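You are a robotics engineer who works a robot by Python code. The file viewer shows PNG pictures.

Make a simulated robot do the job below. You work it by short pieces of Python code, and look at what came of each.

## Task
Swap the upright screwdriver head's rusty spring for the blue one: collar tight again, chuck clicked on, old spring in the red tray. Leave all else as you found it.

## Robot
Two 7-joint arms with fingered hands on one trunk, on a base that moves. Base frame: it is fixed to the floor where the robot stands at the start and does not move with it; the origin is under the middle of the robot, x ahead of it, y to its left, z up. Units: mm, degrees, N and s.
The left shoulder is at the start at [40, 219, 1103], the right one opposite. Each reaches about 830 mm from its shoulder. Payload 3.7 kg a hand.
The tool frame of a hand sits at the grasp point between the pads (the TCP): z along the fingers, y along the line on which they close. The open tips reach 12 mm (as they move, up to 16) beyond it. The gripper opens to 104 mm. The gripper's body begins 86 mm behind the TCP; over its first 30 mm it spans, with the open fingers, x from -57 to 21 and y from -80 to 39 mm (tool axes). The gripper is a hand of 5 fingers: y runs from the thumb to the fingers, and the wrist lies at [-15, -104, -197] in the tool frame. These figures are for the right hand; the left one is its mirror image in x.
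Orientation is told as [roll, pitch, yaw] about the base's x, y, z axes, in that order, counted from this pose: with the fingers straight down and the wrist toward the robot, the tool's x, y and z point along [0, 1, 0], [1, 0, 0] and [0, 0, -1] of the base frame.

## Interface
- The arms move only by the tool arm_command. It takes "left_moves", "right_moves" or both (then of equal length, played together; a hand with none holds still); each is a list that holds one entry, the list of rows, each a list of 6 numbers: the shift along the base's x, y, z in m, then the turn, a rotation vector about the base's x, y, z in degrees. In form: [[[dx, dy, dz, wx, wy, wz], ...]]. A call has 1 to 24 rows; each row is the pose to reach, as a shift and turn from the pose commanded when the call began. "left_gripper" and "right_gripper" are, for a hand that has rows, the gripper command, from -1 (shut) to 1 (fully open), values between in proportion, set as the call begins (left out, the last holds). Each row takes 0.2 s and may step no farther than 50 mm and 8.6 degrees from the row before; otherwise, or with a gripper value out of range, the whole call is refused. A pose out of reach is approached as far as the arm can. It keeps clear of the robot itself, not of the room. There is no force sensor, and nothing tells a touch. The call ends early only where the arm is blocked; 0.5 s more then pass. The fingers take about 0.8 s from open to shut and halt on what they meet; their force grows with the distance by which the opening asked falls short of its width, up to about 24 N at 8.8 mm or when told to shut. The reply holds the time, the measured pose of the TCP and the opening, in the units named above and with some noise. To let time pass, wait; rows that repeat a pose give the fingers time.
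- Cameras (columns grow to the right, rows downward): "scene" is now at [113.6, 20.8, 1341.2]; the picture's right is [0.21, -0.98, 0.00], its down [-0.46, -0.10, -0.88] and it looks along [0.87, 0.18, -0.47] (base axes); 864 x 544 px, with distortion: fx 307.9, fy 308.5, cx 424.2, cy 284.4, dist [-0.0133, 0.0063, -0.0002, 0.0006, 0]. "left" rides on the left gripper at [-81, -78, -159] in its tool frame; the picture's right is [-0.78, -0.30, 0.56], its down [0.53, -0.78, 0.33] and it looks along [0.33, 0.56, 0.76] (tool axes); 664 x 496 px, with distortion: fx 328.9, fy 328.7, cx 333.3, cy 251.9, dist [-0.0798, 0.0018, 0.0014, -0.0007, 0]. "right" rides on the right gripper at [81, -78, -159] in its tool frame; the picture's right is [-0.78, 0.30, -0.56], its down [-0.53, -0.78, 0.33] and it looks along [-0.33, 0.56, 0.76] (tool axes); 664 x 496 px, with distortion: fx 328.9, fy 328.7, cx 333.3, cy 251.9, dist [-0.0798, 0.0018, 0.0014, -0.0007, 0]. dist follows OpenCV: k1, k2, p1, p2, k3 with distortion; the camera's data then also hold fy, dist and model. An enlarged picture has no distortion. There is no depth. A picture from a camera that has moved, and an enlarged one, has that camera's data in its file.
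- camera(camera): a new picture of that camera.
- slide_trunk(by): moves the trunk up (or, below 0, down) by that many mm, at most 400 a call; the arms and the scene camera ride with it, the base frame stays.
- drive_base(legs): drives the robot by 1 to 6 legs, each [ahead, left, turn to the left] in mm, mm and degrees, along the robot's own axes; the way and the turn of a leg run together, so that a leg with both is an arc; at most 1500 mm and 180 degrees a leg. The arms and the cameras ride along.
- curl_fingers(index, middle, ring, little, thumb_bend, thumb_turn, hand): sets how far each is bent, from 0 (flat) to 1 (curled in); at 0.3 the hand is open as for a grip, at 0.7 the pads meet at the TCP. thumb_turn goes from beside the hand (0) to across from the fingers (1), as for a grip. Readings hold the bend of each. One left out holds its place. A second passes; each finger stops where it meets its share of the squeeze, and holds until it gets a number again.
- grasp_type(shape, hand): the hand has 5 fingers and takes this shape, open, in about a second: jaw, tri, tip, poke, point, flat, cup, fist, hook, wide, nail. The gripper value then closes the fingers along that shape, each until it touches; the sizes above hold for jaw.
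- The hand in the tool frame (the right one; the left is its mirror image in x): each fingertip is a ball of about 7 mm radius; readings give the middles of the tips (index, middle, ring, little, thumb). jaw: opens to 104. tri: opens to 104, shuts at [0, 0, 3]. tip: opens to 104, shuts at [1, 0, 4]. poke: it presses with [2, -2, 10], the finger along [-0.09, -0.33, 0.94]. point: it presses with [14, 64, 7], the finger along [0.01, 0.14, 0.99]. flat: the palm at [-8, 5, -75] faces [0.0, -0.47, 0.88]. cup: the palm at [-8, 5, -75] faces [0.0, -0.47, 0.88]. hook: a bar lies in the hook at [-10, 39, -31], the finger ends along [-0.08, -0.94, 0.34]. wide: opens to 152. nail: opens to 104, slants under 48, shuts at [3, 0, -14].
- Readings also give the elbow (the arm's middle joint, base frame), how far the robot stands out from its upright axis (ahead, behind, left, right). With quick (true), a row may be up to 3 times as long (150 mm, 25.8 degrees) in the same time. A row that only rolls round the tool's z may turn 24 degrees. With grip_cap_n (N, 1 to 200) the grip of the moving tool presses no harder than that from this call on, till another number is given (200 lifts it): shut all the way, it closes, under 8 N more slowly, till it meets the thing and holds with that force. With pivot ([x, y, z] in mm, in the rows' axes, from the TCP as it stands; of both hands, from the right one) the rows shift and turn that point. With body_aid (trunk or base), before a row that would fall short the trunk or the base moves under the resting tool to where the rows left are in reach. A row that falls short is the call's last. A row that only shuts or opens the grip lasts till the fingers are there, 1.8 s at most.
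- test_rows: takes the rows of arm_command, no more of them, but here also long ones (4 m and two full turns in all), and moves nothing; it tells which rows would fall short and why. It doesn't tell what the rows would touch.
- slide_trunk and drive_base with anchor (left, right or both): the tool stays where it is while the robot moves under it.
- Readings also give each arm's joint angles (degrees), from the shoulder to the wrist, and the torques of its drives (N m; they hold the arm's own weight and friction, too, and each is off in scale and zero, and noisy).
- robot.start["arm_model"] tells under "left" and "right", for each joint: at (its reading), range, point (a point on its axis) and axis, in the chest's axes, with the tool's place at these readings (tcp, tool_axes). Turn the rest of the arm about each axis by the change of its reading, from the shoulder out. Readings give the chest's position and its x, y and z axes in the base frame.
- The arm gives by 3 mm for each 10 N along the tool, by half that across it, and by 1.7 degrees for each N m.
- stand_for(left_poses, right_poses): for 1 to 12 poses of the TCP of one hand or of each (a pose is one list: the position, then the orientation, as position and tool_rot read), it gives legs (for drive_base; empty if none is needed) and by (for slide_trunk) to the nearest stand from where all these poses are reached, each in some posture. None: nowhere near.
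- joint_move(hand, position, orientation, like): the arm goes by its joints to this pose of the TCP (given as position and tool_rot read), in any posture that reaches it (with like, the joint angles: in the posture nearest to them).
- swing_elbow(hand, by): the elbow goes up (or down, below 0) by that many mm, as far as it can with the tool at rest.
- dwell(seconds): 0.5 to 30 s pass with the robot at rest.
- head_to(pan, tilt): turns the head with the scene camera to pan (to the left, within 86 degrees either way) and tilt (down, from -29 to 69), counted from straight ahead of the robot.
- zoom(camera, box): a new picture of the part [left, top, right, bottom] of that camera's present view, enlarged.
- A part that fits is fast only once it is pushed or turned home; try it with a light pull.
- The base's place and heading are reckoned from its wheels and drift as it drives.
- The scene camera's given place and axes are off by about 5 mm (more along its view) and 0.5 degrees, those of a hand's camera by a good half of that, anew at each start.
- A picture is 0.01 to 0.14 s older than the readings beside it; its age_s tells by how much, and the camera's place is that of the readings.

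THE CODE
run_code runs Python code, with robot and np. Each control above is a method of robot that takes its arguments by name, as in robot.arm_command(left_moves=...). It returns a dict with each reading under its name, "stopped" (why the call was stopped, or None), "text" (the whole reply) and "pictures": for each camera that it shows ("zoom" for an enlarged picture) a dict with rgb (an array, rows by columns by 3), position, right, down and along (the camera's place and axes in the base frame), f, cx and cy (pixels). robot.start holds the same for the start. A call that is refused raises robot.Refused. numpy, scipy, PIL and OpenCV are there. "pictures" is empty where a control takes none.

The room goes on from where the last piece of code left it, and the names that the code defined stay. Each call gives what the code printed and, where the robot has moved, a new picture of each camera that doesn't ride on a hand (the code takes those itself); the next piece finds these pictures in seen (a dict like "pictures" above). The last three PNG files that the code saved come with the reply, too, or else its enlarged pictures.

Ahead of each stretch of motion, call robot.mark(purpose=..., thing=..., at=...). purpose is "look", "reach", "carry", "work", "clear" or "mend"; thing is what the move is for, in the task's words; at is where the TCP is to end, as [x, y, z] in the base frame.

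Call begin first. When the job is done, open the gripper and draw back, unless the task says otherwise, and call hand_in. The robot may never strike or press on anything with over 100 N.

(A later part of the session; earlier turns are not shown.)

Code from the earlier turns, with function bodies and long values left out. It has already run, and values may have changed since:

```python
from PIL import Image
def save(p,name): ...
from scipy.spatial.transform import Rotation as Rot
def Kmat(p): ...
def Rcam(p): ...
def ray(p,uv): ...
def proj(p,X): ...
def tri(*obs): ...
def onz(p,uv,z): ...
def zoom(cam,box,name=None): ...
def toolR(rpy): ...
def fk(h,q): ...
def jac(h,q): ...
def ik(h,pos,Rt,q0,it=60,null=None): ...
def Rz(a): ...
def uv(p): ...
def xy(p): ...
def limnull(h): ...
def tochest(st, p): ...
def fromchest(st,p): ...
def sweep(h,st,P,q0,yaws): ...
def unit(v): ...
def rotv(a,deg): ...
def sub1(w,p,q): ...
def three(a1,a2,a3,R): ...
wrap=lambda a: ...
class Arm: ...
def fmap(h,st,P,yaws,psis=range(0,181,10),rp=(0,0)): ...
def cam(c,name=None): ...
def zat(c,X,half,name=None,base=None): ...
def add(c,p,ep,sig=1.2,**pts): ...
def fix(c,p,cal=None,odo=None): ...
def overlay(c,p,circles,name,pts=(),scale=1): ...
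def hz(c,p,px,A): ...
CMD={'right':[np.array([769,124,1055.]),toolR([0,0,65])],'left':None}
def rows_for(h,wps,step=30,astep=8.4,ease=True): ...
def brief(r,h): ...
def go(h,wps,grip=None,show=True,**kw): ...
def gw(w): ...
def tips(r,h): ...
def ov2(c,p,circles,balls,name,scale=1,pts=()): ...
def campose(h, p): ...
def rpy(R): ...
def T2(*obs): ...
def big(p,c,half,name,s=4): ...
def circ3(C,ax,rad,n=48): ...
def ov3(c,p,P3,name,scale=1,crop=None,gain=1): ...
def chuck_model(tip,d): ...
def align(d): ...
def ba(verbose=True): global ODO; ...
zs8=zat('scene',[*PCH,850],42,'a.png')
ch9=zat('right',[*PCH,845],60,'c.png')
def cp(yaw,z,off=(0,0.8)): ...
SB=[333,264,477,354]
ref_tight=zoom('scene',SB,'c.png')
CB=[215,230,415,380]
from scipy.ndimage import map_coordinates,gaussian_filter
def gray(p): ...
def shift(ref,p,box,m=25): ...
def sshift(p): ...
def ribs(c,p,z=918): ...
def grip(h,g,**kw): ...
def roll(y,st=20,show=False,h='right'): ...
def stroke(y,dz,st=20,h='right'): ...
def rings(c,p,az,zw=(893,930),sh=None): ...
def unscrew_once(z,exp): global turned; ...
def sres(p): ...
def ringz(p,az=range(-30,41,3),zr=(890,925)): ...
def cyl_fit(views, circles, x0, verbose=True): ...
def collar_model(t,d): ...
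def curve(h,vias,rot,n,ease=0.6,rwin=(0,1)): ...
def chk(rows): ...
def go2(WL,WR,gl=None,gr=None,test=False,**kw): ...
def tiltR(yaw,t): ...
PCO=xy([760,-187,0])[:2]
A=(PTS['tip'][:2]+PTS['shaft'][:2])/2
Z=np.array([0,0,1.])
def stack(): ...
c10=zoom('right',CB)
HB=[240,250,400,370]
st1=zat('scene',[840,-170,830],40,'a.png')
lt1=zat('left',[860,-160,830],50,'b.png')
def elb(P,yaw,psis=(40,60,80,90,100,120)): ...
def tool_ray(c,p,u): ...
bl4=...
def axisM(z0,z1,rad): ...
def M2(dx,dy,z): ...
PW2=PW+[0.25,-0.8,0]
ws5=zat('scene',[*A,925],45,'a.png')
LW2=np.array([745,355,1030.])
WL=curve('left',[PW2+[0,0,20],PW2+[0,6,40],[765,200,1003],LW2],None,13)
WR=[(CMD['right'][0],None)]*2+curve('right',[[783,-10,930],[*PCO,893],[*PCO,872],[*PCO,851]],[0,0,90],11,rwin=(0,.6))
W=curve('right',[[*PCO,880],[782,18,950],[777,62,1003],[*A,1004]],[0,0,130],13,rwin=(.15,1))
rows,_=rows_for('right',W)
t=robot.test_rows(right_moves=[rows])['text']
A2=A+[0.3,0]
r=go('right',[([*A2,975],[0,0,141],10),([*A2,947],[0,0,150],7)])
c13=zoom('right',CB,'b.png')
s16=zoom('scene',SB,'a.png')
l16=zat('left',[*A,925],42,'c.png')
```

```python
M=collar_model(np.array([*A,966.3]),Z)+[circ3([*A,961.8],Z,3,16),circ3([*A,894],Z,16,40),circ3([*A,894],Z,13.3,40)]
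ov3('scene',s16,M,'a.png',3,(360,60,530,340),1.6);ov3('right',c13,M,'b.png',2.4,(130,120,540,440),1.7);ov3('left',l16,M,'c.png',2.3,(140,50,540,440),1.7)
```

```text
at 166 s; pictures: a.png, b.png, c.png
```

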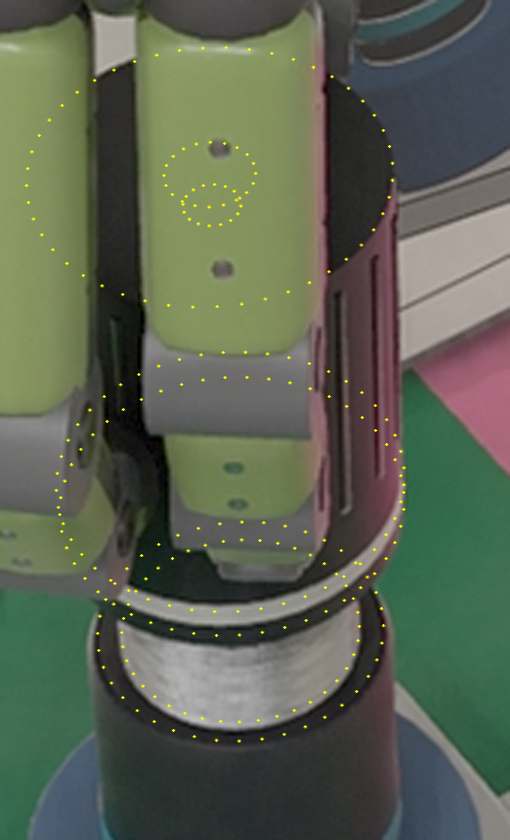

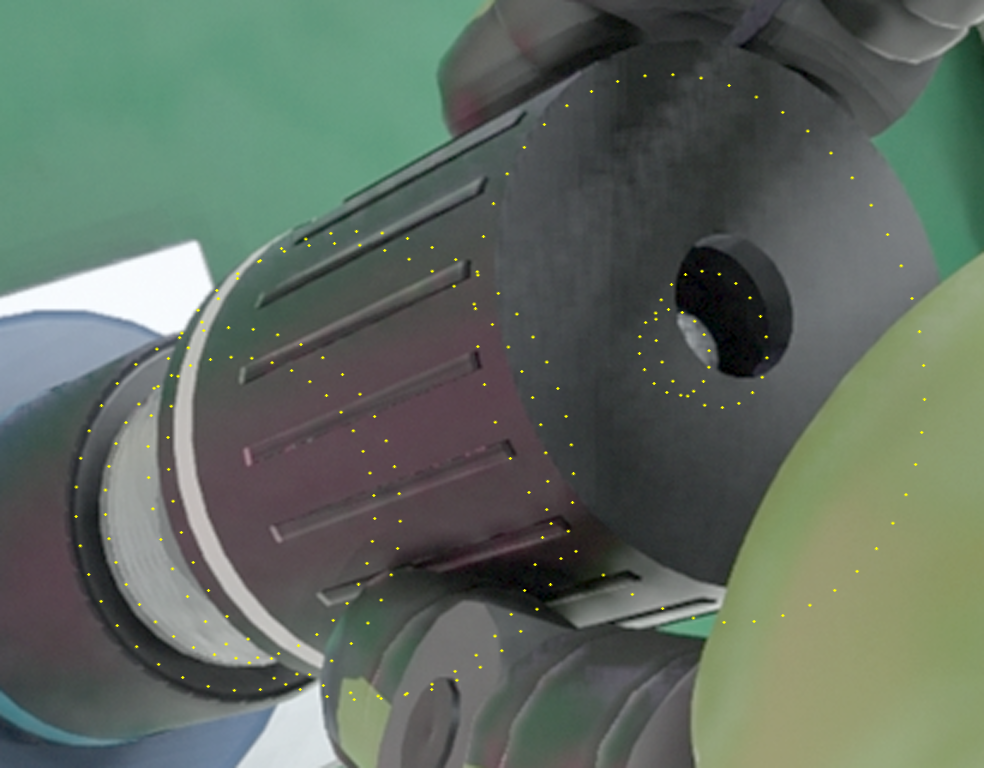

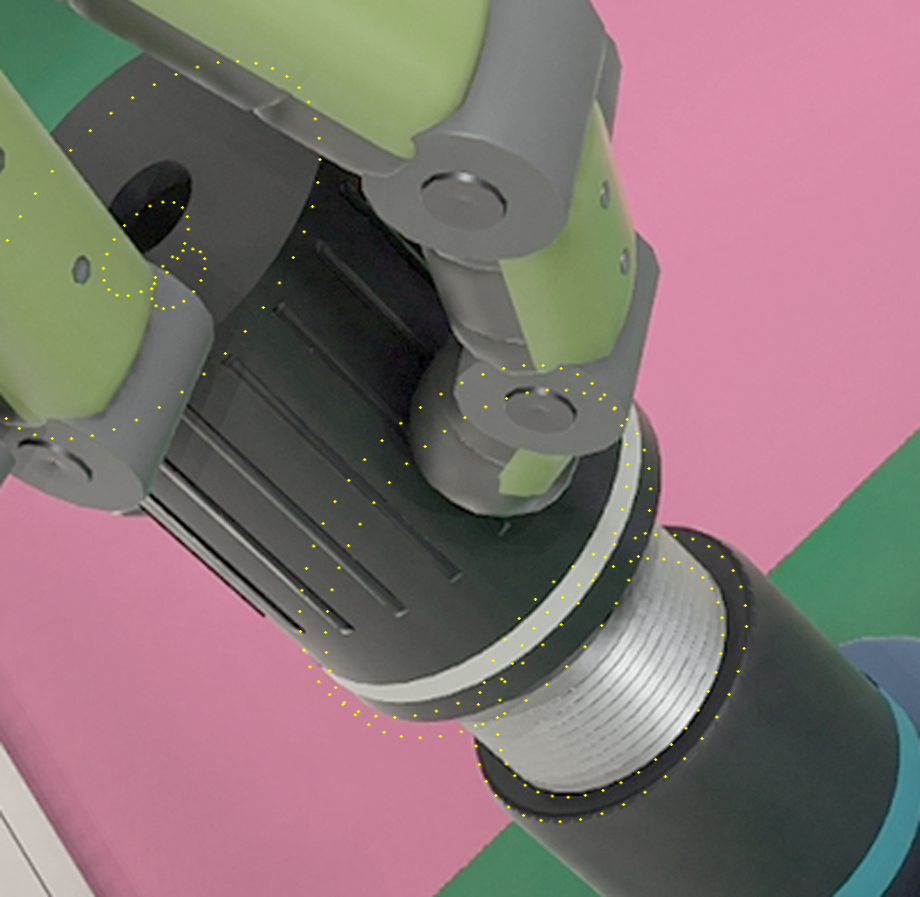

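```python
A3=A2+[1.6,0.1];Rc=Rot.from_euler('y',0.7,degrees=True).as_matrix()@toolR([0,0,150])
r=go('right',[([*A3,946],Rc,3),([*A3,937],None,3),([*A3,932.5],None,2.3)])
c14=zoom('right',CB,'b.png');s17=zoom('scene',SB,'a.png');l17=zat('left',[*A,925],42,'c.png');print(ringz(s17,zr=(906,914)))
```

```text
right t 168.0 stop None pos [771.3, 122.3, 935.4] rot [0.3, -0.7, 149.9] w 29.1 | cmd [772.  122.4 932.5]
   q [87.8, 21.3, -90.7, 56.3, 123.7, -103.3, -111.5] tq [15.9, -1.37, 3.84, 0.12, 0.34, 0.19, -0.04] elbow uv [ 582.6 -219.5 1142.1]
908.77
at 168 s; pictures: scene, b.png, a.png, c.png
```

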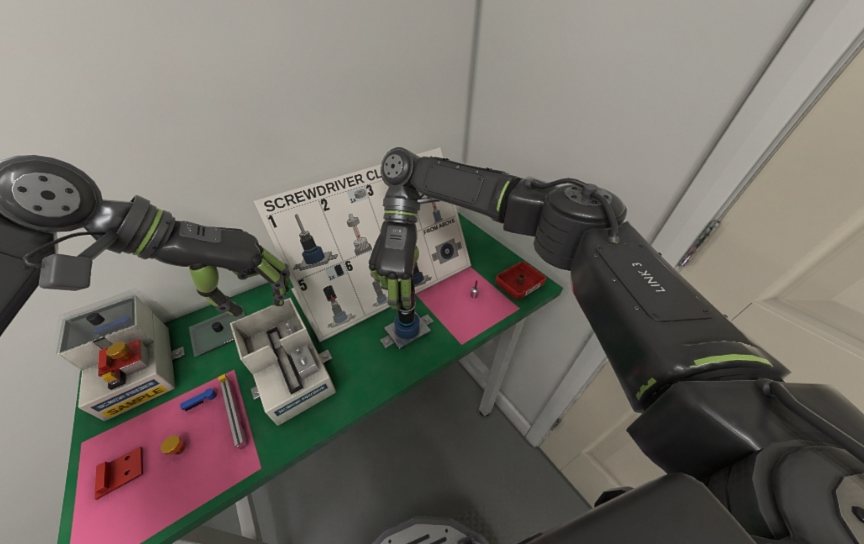

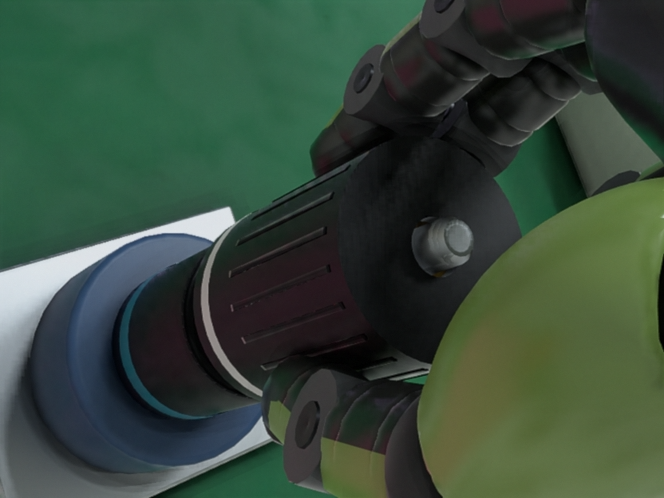

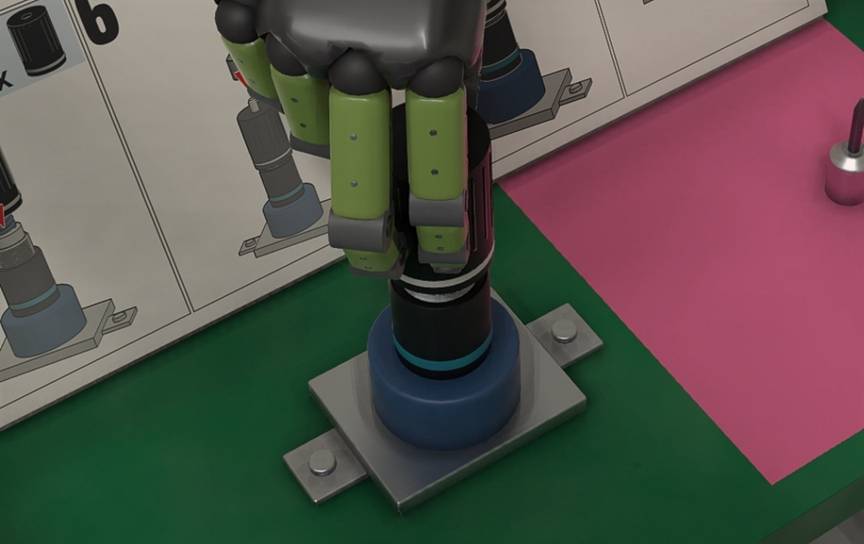

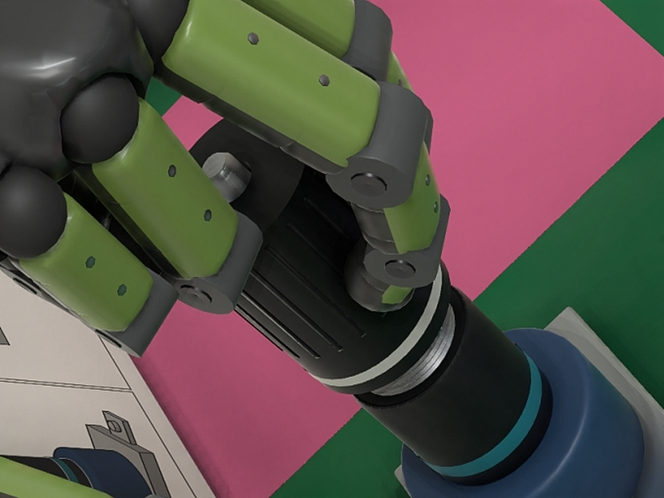

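```python
robot.mark(purpose='work',thing='collar',at=[*A,932])
def axp(y,z): return np.r_[A,z]-toolR([0,0,y])@[0,1.0,0]
def turn(y1,z1,st,show=True):
    p0,Ra=CMD['right'];y0=rpy(Ra)[2];n=int(np.ceil(abs(y1-y0)/st-1e-6));e0=p0-axp(y0,p0[2]);tv=Rot.from_matrix(Ra@toolR([0,0,y0]).T).as_rotvec();W=[]
    for i in range(1,n+1):
        s=i/n;y=y0+(y1-y0)*s
        W.append((axp(y,p0[2]+(z1-p0[2])*s)+e0*(1-s),Rot.from_rotvec(tv*(1-s)).as_matrix()@toolR([0,0,y]),None,24))
    return go('right',W,show=show)
try: r=turn(-30,932.0,12)
except robot.Refused as e: print(e);r=turn(-30,932.0,8.4)
tight=180
s18=zoom('scene',SB,'a.png');c15=zoom('right',CB,'b.png');print(ringz(s18,az=range(10,41,3),zr=(904,913)),ringz(ref_tight,az=range(10,41,3),zr=(897,908)))
```

```text
right t 171.5 stop None pos [769.8, 124.1, 934.6] rot [0.3, -0.2, -29.9] w 27.5 | cmd [769.3 122.8 932. ]
   q [96.9, 30.8, -103.9, 111.5, 56.9, -91.8, 112.9] tq [11.79, -0.7, 3.3, 1.09, 0.13, -0.61, 0.0] elbow uv [ 548.3 -264.6 1192.2]
908.05 902.8
at 172 s; pictures: scene, a.png, b.png
```

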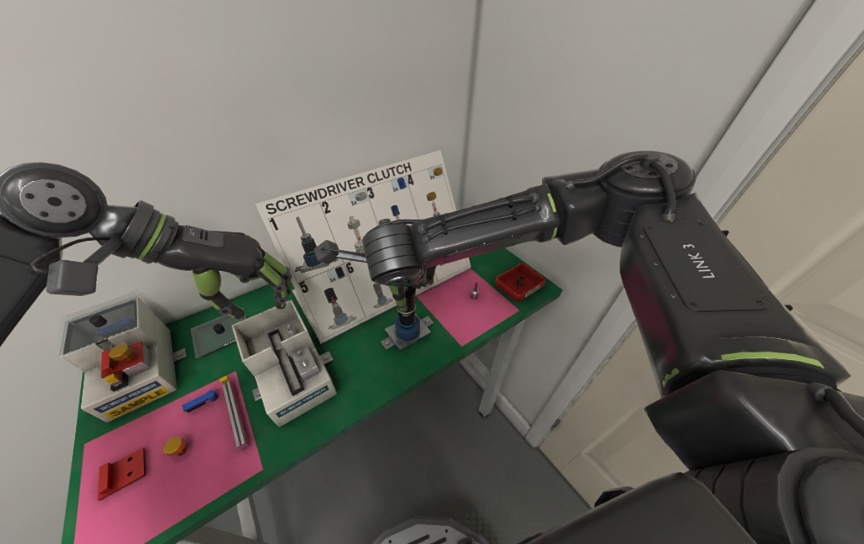

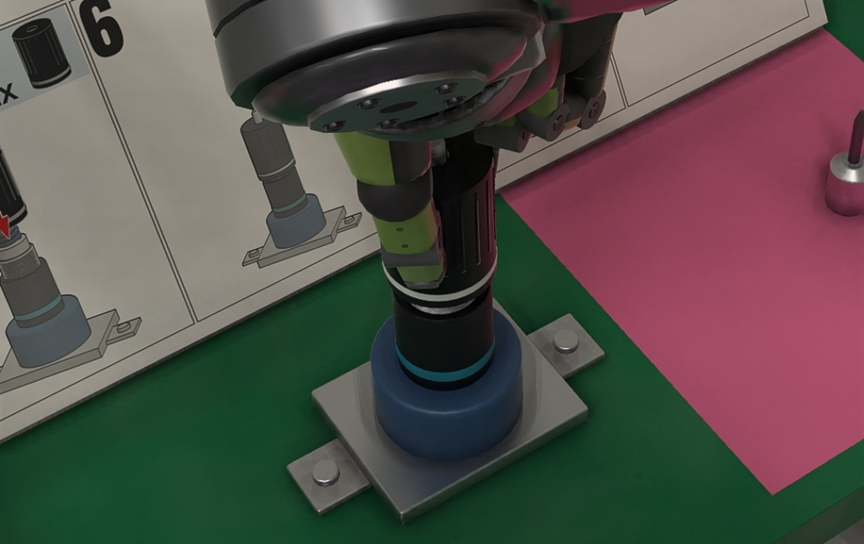

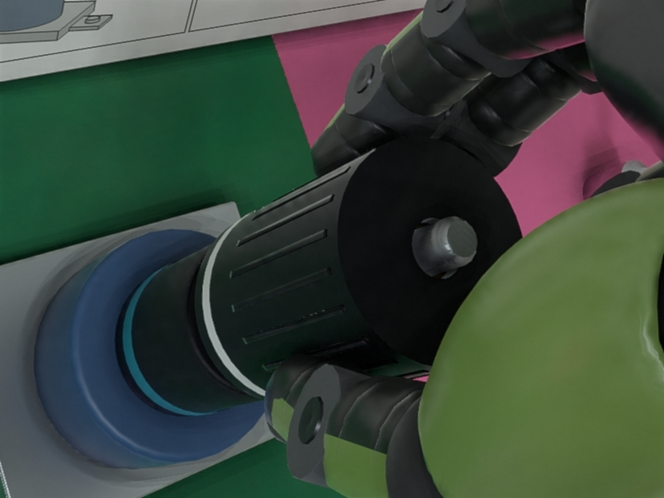

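```python
Z0=ringz(ref_tight,az=range(10,41,3),zr=(897,908))
def gap(exp):
    s=zoom('scene',SB,'a.png');return round(ringz(s,az=range(10,41,3),zr=(Z0+exp-2.8,Z0+exp+3))-Z0,2)
g=5.25
for k in range(6):
    grip('right',gw(50));turn(150,930.5+g,22.5,show=False);grip('right',-1)
    r=turn(-30,930.5+g-1.3,15);tight+=180
    g2=gap(g-.75);print('turned',tight,'gap',g2)
    ok=abs(g-g2-.75)<.35 and not r['stopped'];g=g2
    if not ok:break
c16=zoom('right',CB,'b.png')
```

```text
right t 179.7 stop None pos [770.0, 123.2, 934.6] rot [0.0, -0.1, -30.0] w 27.5 | cmd [769.3 122.8 934.5]
   q [101.1, 29.7, -108.4, 111.3, 59.6, -88.9, 114.7] tq [13.67, -0.5, 4.56, -0.44, -0.3, -1.07, -0.02] elbow uv [ 550.6 -257.5 1210.3]
turned 360 gap 4.46
right t 188.4 stop None pos [770.7, 123.9, 934.4] rot [0.1, -0.2, -30.2] w 26.2 | cmd [769.3 122.8 933.7]
   q [99.6, 30.3, -105.9, 111.4, 58.9, -90.7, 113.6] tq [12.82, -0.62, 4.41, 0.34, 0.03, -0.81, -0.01] elbow uv [ 548.8 -263.4 1197.7]
turned 540 gap 3.76
right t 196.6 stop None pos [770.4, 123.3, 932.4] rot [0.4, -0.1, -30.1] w 27.8 | cmd [769.3 122.8 933. ]
   q [97.1, 30.6, -104.2, 111.5, 57.1, -91.8, 113.4] tq [13.18, -0.31, 4.28, 0.35, 0.02, -0.96, -0.04] elbow uv [ 547.6 -264.9 1189.4]
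turned 720 gap 2.98
right t 205.0 stop None pos [771.7, 123.4, 933.2] rot [0.2, -0.3, -30.1] w 27.4 | cmd [769.3 122.8 932.2]
   q [99.7, 29.9, -107.5, 111.3, 58.5, -89.6, 114.6] tq [13.13, -0.47, 3.84, 0.37, 0.41, -1.06, -0.11] elbow uv [ 549.7 -260.7 1206.9]
turned 900 gap 2.15
right t 213.4 stop None pos [771.0, 124.1, 932.3] rot [0.5, -0.3, -30.3] w 26.2 | cmd [769.3 122.8 931.4]
   q [98.4, 30.4, -105.4, 111.5, 57.6, -90.9, 114.0] tq [12.64, -0.63, 4.2, 0.72, 0.23, -0.89, -0.05] elbow uv [ 548.6 -263.  1194.2]
turned 1080 gap 1.45
right t 221.8 stop None pos [769.9, 123.7, 931.3] rot [0.1, -0.4, -29.8] w 27.6 | cmd [769.3 122.8 930.7]
   q [96.9, 30.8, -103.3, 111.6, 56.9, -92.4, 112.5] tq [13.72, 0.42, 4.24, -0.19, -0.2, -1.31, -0.07] elbow uv [ 546.5 -263.5 1185.6]
turned 1260 gap 0.73
at 222 s; pictures: scene, a.png, b.png
```

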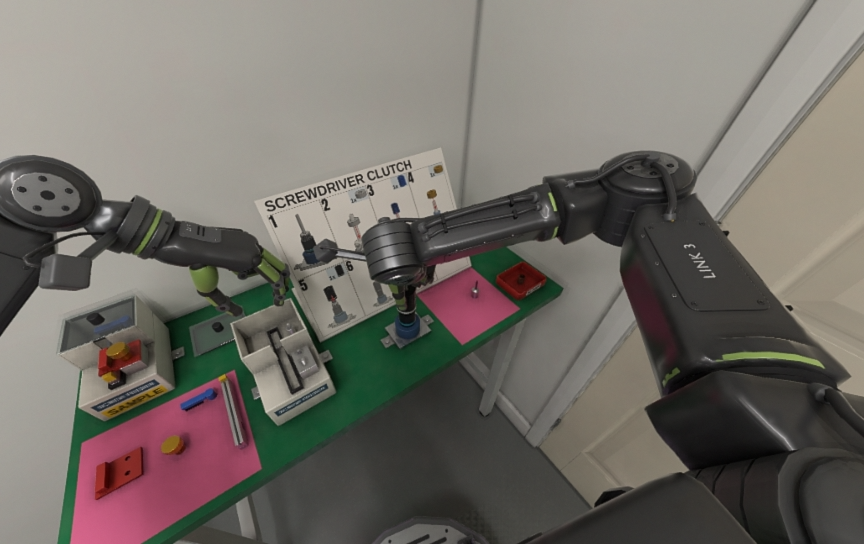

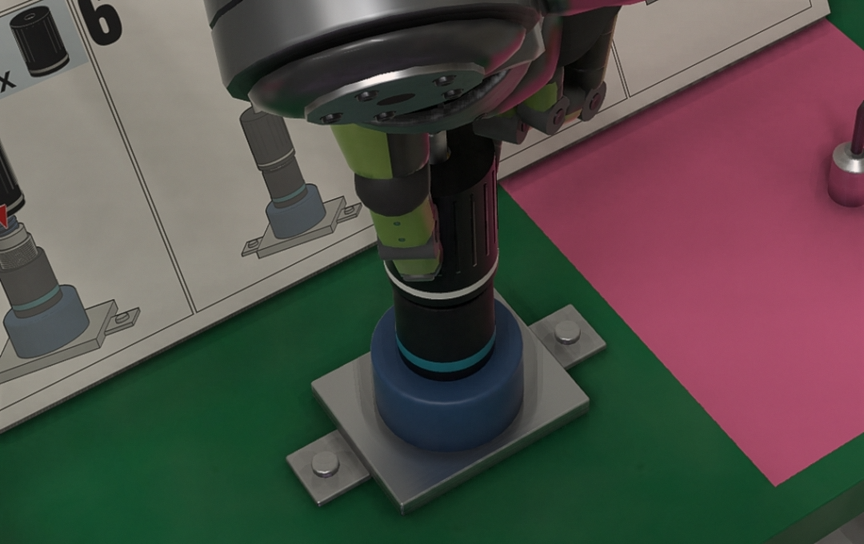

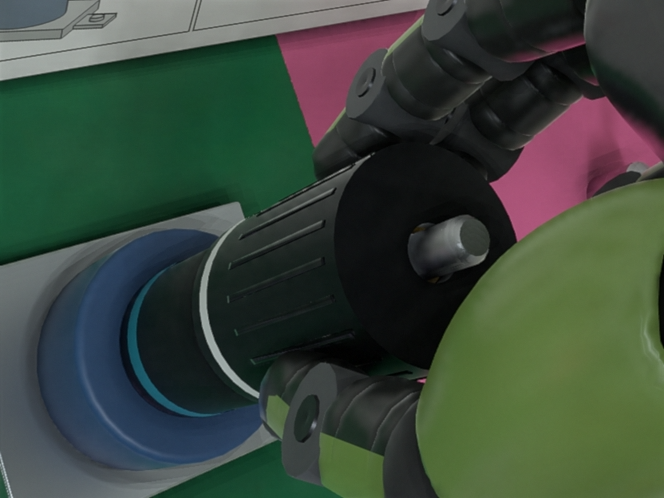

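```python
grip('right',gw(50));turn(155,931.3,22.5,show=False);grip('right',-1)
ca=zoom('right',CB)
r=turn(-13,930.3,14)
cb=zoom('right',CB);sb=zoom('scene',SB);print('gap',gap(0))
r=turn(-40,930.1,5.4)
cc=zoom('right',CB);sc=zoom('scene',SB);print('gap',gap(0),r['right_fingertips'])
G=lambda c:(255*(c['rgb'][130:440,170:520]/255.)**.55).astype(np.uint8)
Image.fromarray(np.hstack([G(c) for c in(ca,cb,cc)])).resize((1575,465),Image.BICUBIC).save('b.png')
Image.fromarray(np.hstack([(255*(c['rgb'][170:400,370:520]/255.)**.55).astype(np.uint8) for c in(ref_tight,sb,sc)])).resize((1350,690),Image.BICUBIC).save('a.png')
```

```text
right t 229.9 stop None pos [769.6, 123.5, 931.0] rot [0.2, -0.3, -12.7] w 25.2 | cmd [769.2 122.5 930.3]
   q [99.9, 35.9, -108.1, 115.4, 53.7, -78.5, 99.4] tq [13.5, 0.14, 4.46, -0.53, -0.41, -1.02, 0.1] elbow uv [ 527.2 -284.4 1198.9]
gap 0.0
right t 231.4 stop None pos [770.7, 125.9, 929.3] rot [0.1, -0.4, -39.1] w 24.6 | cmd [769.4 122.9 930.1]
   q [97.1, 26.9, -105.5, 108.2, 59.9, -95.7, 121.6] tq [13.76, 1.84, 4.23, 0.46, 0.54, -1.88, 0.14] elbow uv [ 563.5 -248.  1196.8]
gap -0.06 [[9.4, 20.2, 4.1], [-8.5, 23.3, 4.0], [-25.4, -4.2, -66.2], [-37.6, -5.2, -70.9], [-6.1, -20.5, 2.7]]
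at 231 s; pictures: scene, b.png, a.png
```

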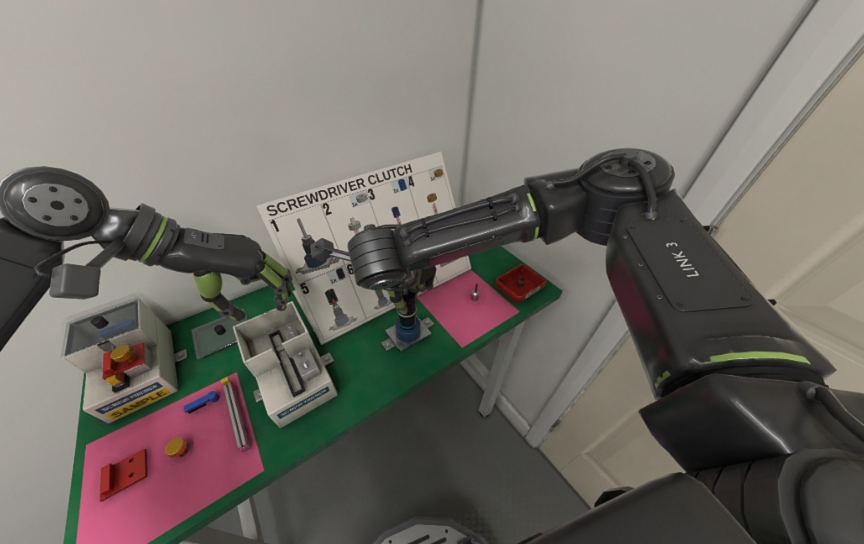

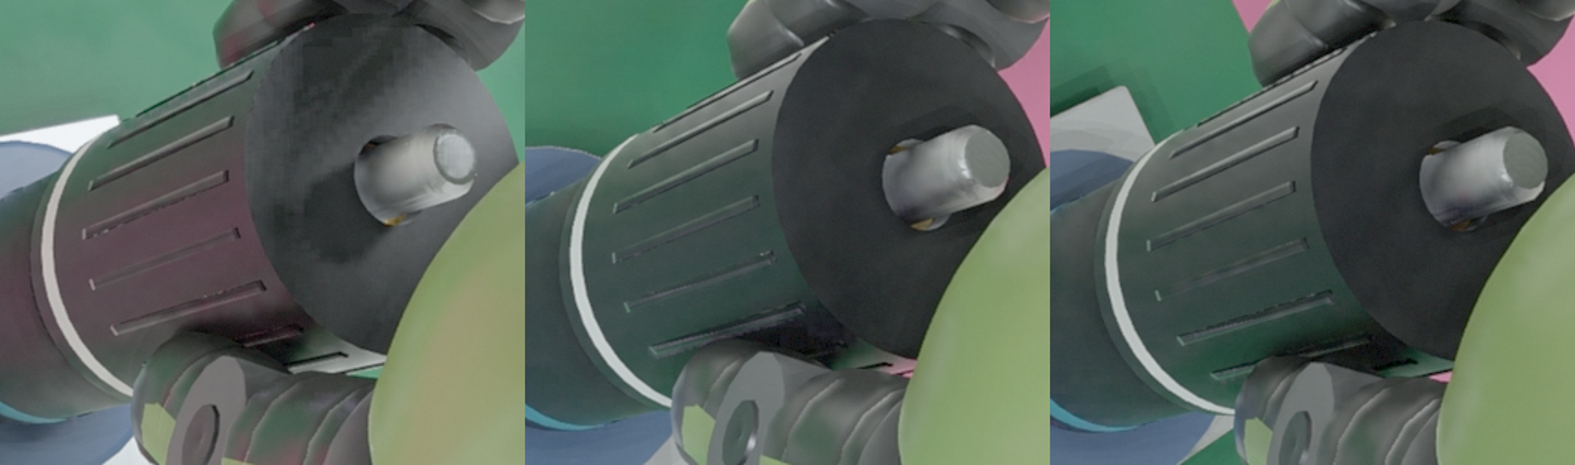

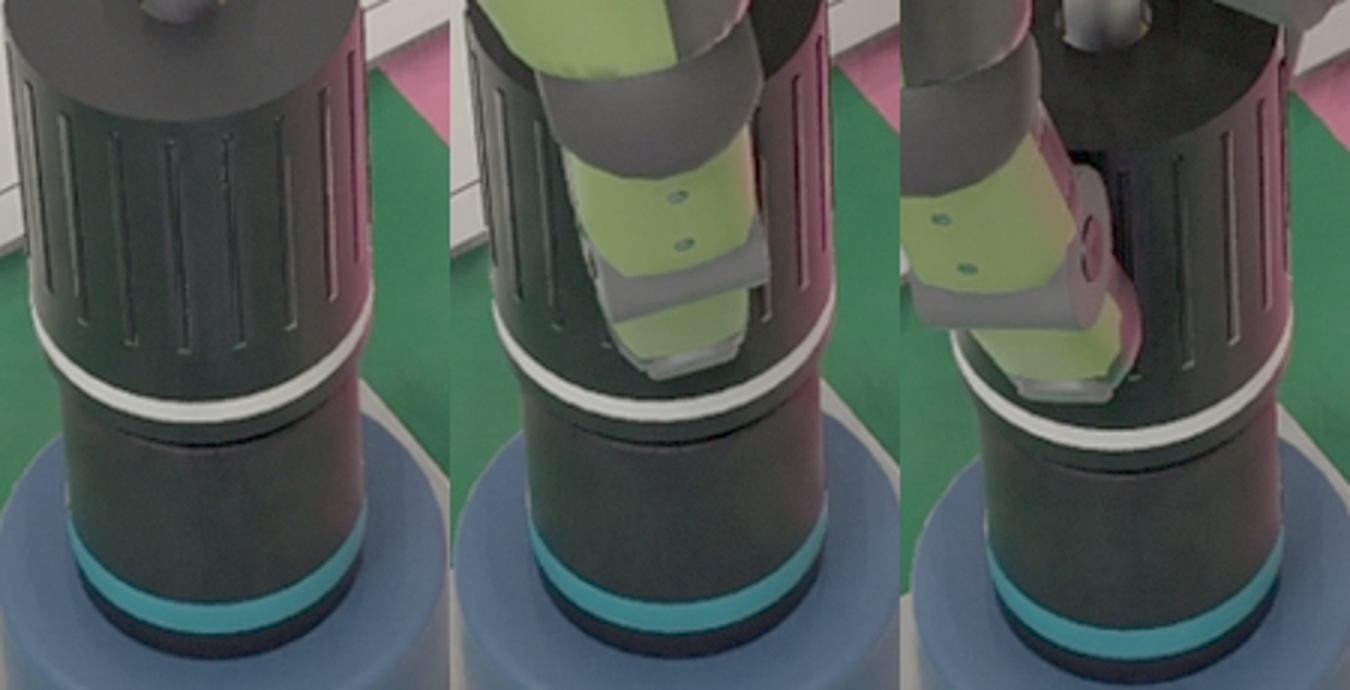

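```python
r=turn(-50,930.1,5)
sd=zoom('scene',SB);print('gap',gap(0),r['right_fingertips'])
def ribs_s(p):
    f=fix('scene',p);sh=sres(p);g=gaussian_filter(gray(p),.6);a0=np.degrees(np.arctan2(*(f['position'][:2]-A)[::-1]))
    aa=np.radians(np.arange(-10,61,.25)+a0);im=[]
    for z_ in np.arange(935,908,-.5):
        u=proj(f,np.c_[A[0]+19*np.cos(aa),A[1]+19*np.sin(aa),np.full(len(aa),z_)])+sh;im.append(map_coordinates(g,[u[:,1],u[:,0]],order=1))
    return np.clip(np.array(im)*5,0,255).astype(np.uint8)
Image.fromarray(np.vstack([ribs_s(p) for p in(sb,sc,sd)])).resize((1136,648)).save('b.png');save(sd,'a.png')
```

```text
right t 232.3 stop None pos [772.5, 126.9, 931.9] rot [0.5, -0.1, -48.5] w 23.5 | cmd [769.5 123.1 930.1]
   q [95.9, 24.3, -103.8, 104.4, 62.9, -100.6, 128.4] tq [13.44, 1.79, 2.97, 0.31, 1.0, -2.71, 0.43] elbow uv [ 571.4 -236.3 1191.5]
gap -0.06 [[10.6, 19.6, 3.6], [-8.9, 23.5, 3.7], [-25.4, -4.2, -66.2], [-37.6, -5.2, -70.9], [-7.2, -21.1, 1.4]]
at 232 s; pictures: scene, b.png, a.png
```

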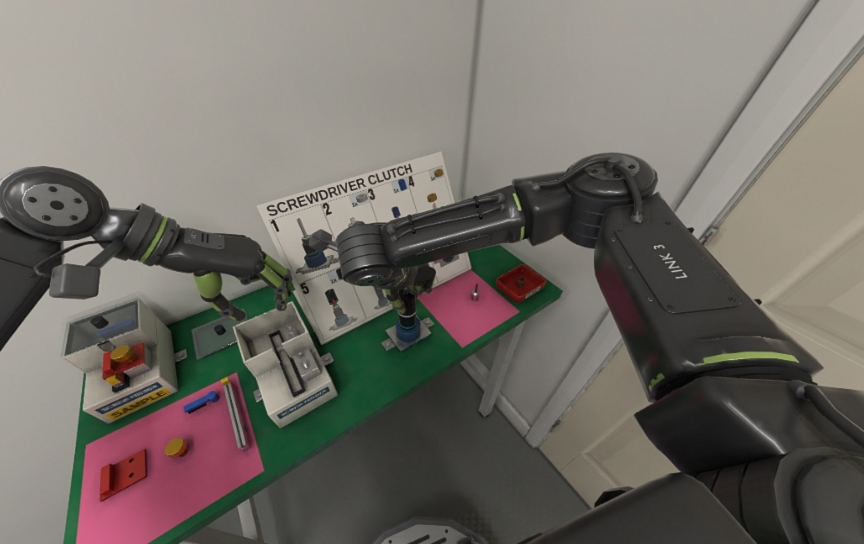

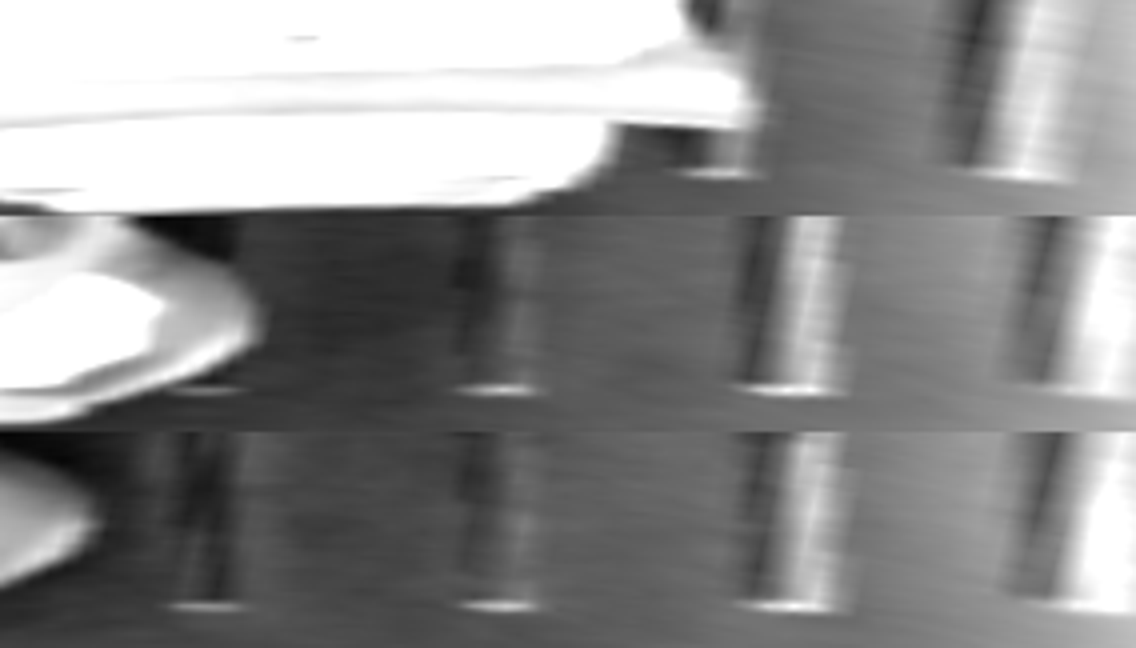

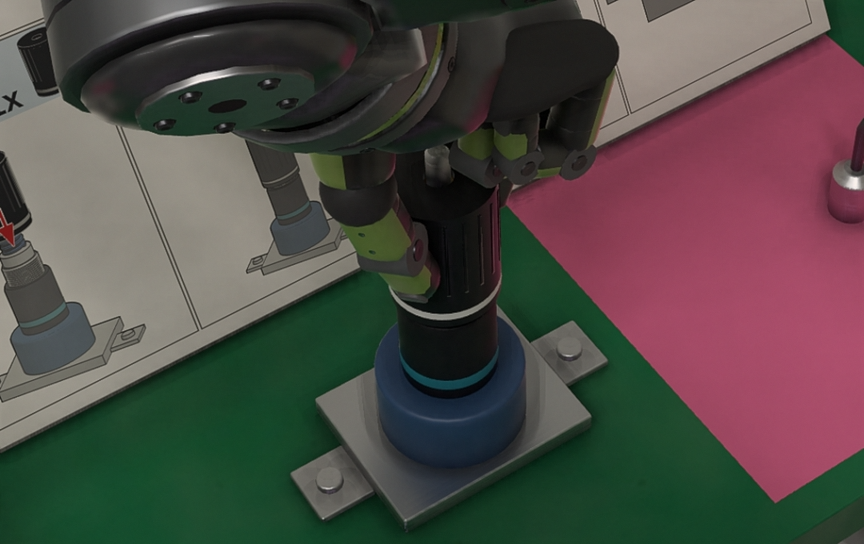

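```python
ct=T2(('right',ch9,(425,227)),('scene',zs8,(457,225)),('scene',st1,(238,305)),('left',lt1,(391,305)),('left',bl4,(292,23)));print(ct)
K=ct[0][:2];RK=tiltR(65,-4);TK=np.array([*K,830.5])-RK@[0,0.8,3.3];print(TK)
robot.mark(purpose='clear',thing='collar',at=[*A,985])
r=grip('right',gw(50))
robot.mark(purpose='reach',thing='chuck',at=[float(a) for a in TK])
W=curve('right',[[*A,960],[A[0]+2,A[1]-10,984],[795,30,965],[TK[0]-2,TK[1]+6,905],TK+[0,0,45],TK+[0,0,10]],RK,20,rwin=(.0,.8))
rows,_=rows_for('right',W);t=robot.test_rows(right_moves=[rows])['text'];print(chk(rows),t)
print([w[0].round().tolist() for w in W])
```

```text
(array([816.1, -62.7, 870.6]), [0.8, 0.4, 1.0, 0.6, 0.2])
[815.7 -63.6 833.7]
(np.float64(22.5), np.float64(7.2)) every row is in reach
right fingertips at the last pose, as now bent (base frame): [[821.0, -31.0, 842.0], [837.0, -38.0, 842.0], [834.0, -84.0, 899.0], [843.0, -90.0, 905.0], [801.0, -94.0, 838.0]]
[[770.0, 123.0, 938.0], [770.0, 123.0, 948.0], [770.0, 122.0, 960.0], [771.0, 118.0, 977.0], [773.0, 110.0, 984.0], [776.0, 96.0, 982.0], [782.0, 78.0, 979.0], [788.0, 57.0, 973.0], [793.0, 37.0, 967.0], [798.0, 18.0, 960.0], [802.0, -2.0, 952.0], [806.0, -21.0, 941.0], [809.0, -38.0, 929.0], [812.0, -50.0, 917.0], [814.0, -58.0, 904.0], [815.0, -63.0, 889.0], [816.0, -64.0, 874.0], [816.0, -64.0, 862.0], [816.0, -64.0, 851.0], [816.0, -64.0, 844.0]]
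at 234 s; pictures: scene
```

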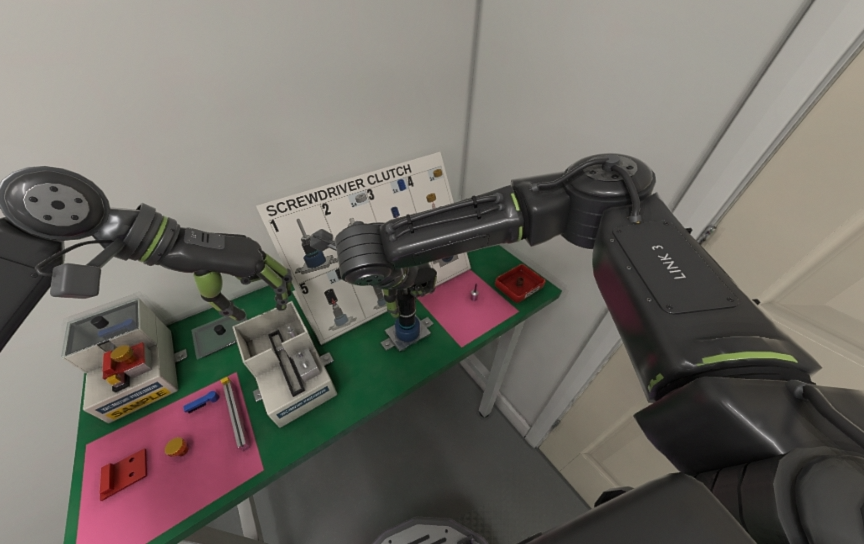

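```python
r=go('right',W)
k1=zoom('right',HB);ks1=zat('scene',[*K,850],42)
T=tips(r,'right')[[0,1,4]];Cs=[(*K,837.3,9),(*K,819,9),(*K,870.6,0.3)]
ov2('scene',ks1,Cs,T,'a.png');ov2('right',k1,Cs,T,'b.png',1.3);print(campose('right',cam('right'))[0])
ref_tight2=zoom('scene',SB,'c.png');print(ringz(ref_tight2,zr=(897,908)),ringz(ref_tight,zr=(897,908)))
```

```text
right t 238.2 stop None pos [815.7, -64.1, 843.3] rot [0.0, -4.0, 65.0] w 50.5 | cmd [815.7 -63.6 843.7]
   q [76.6, 56.8, -94.5, 70.5, 128.4, -51.6, -70.6] tq [13.38, 2.53, 5.68, 0.34, 0.56, 0.18, 0.02] elbow uv [ 427.  -344.3 1125. ]
[815.6 -65.1 843.7]
902.77 902.79
at 238 s; pictures: scene, a.png, b.png, c.png
```

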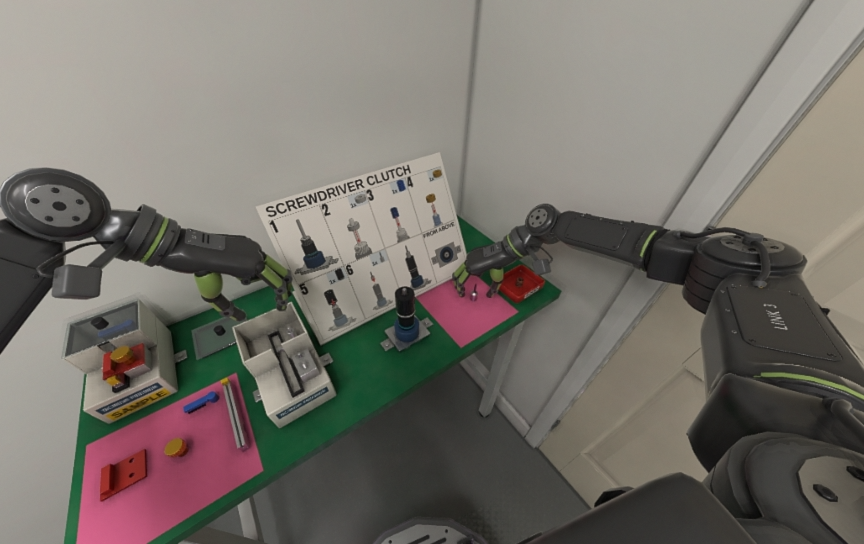

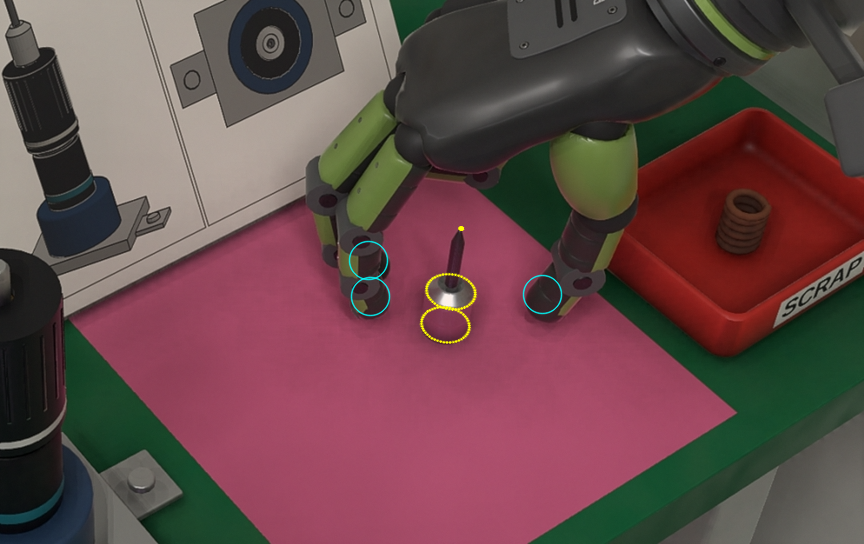

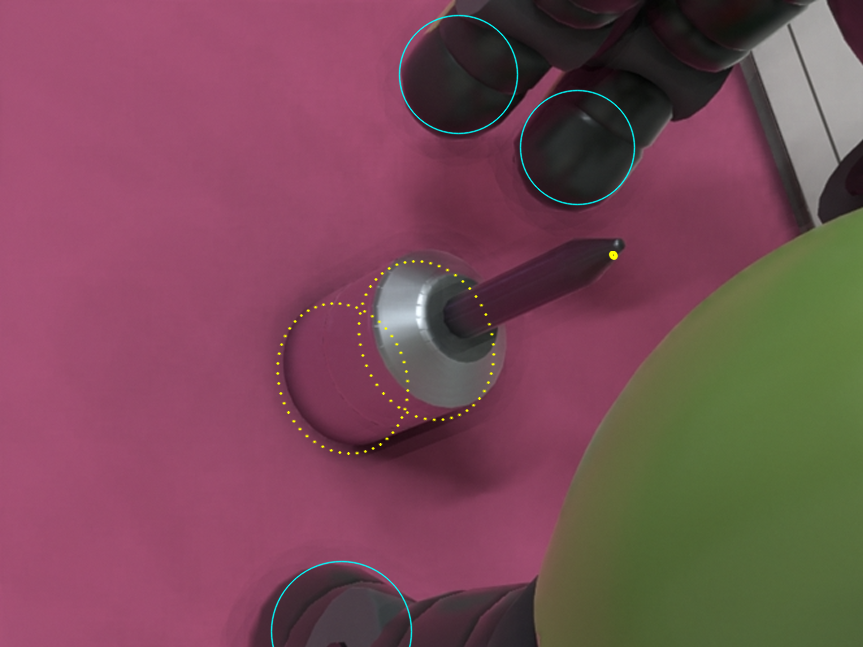

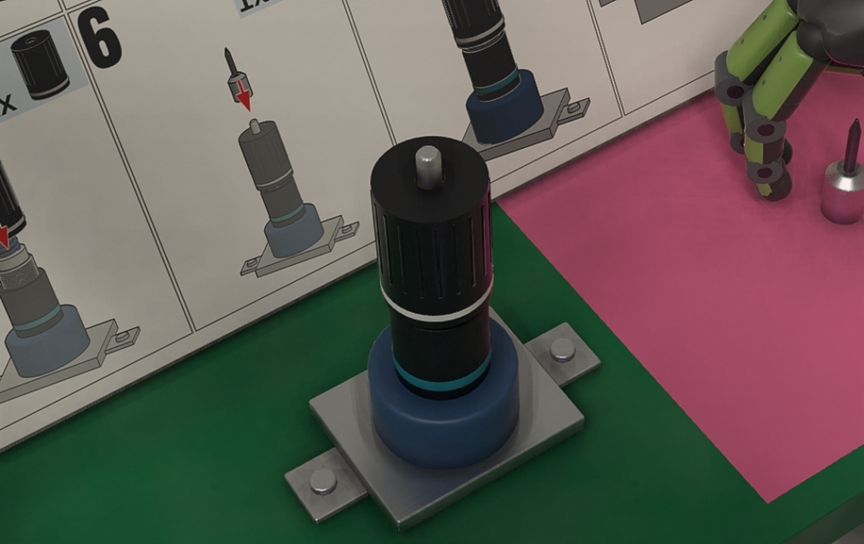

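```python
TK2=TK+[0.4,0.8,0]
r=go('right',[(TK2,None,5)],grip=gw(32))
r=grip('right',-1);brief(r,'right');print(r['right_fingertips'])
k2=zoom('right',HB,'c.png')
TA=np.array([*A,984.])-np.r_[(RK@[0,0.8,3.3])[:2],0];print(TA)
robot.mark(purpose='carry',thing='chuck',at=[float(a) for a in TA])
W=curve('right',[TK2+[0,0,25],[805,-20,935],[782,70,988],TA+[1,-8,3],TA],None,13)
rows,_=rows_for('right',W);t=robot.test_rows(right_moves=[rows])['text'];print(chk(rows),t)
print([w[0].round().tolist() for w in W])
```

```text
right t 239.8 stop None pos [816.2, -63.7, 834.5] rot [-0.1, -3.8, 65.0] w 31.5 | cmd [816.1 -62.8 833.7]
   q [75.4, 56.2, -94.2, 69.7, 128.5, -51.0, -71.4] tq [14.04, 1.46, 5.4, 0.47, 0.47, 0.11, 0.1] elbow uv [ 428.4 -342.9 1119.7]
right t 241.1 stop None pos [816.2, -63.8, 834.3] rot [-0.1, -3.8, 65.0] w 8.9 | cmd [816.1 -62.8 833.7]
   q [75.4, 56.2, -94.2, 69.7, 128.5, -51.0, -71.4] tq [13.48, 2.2, 5.46, 0.44, 0.58, 0.2, 0.04] elbow uv [ 430.7 -341.9 1118.9]
[[8.3, 12.2, 4.2], [-8.9, 9.3, 4.0], [-24.7, -7.8, -57.1], [-36.2, -8.1, -63.6], [-0.2, -13.1, 2.8]]
[769.7 121.4 984. ]
(np.float64(29.0), np.float64(0.0)) every row is in reach
right fingertips at the last pose, as now bent (base frame): [[767.0, 136.0, 981.0], [782.0, 127.0, 981.0], [788.0, 101.0, 1040.0], [797.0, 95.0, 1046.0], [764.0, 110.0, 980.0]]
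[[816.0, -63.0, 845.0], [816.0, -63.0, 861.0], [815.0, -58.0, 880.0], [812.0, -47.0, 902.0], [808.0, -31.0, 923.0], [803.0, -14.0, 941.0], [798.0, 7.0, 960.0], [792.0, 31.0, 976.0], [786.0, 54.0, 986.0], [780.0, 76.0, 988.0], [775.0, 95.0, 988.0], [771.0, 111.0, 987.0], [770.0, 121.0, 984.0]]
at 241 s; pictures: scene, c.png
```

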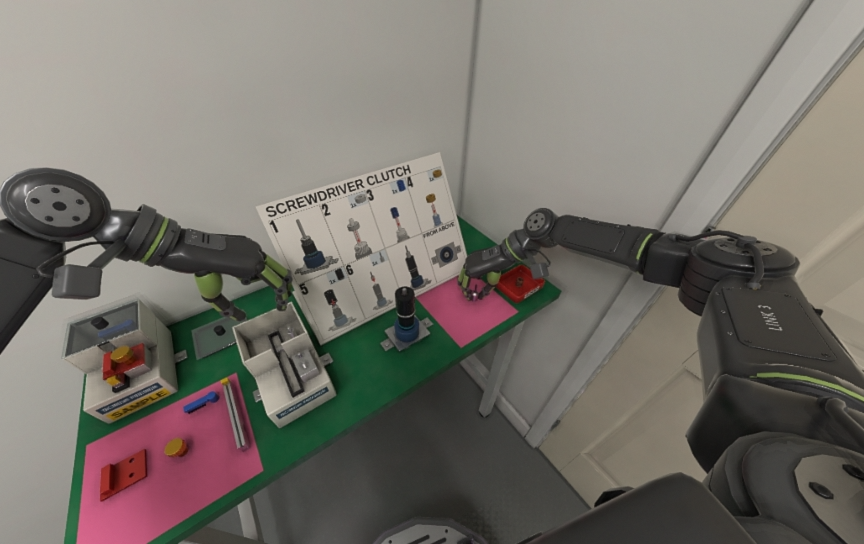

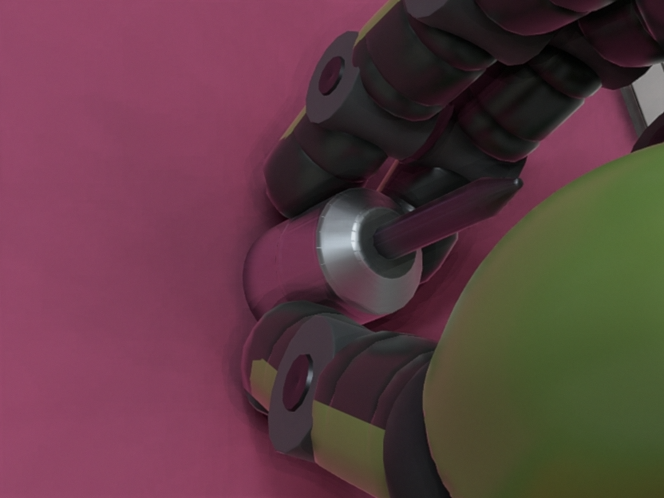

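```python
r=go('right',W);print(r['right_fingertips'])
k3=zoom('right',HB,'b.png');ks3=zat('scene',[*A,970],45,'a.png');kl3=zat('left',[*A,975],42,'c.png')
```

```text
right t 244.8 stop None pos [769.2, 121.9, 984.0] rot [-0.1, -4.2, 64.9] w 8.3 | cmd [769.7 121.4 984. ]
   q [100.4, 50.6, -102.3, 102.3, 108.8, -44.9, -20.4] tq [13.52, -0.93, 6.45, -0.05, 0.23, 0.67, 0.05] elbow uv [ 459.  -329.5 1203.2]
[[8.7, 12.2, 3.3], [-8.3, 9.8, 4.0], [-25.3, -5.5, -66.3], [-36.4, -4.9, -71.6], [1.5, -13.0, 3.1]]
at 245 s; pictures: scene, b.png, a.png, c.png
```

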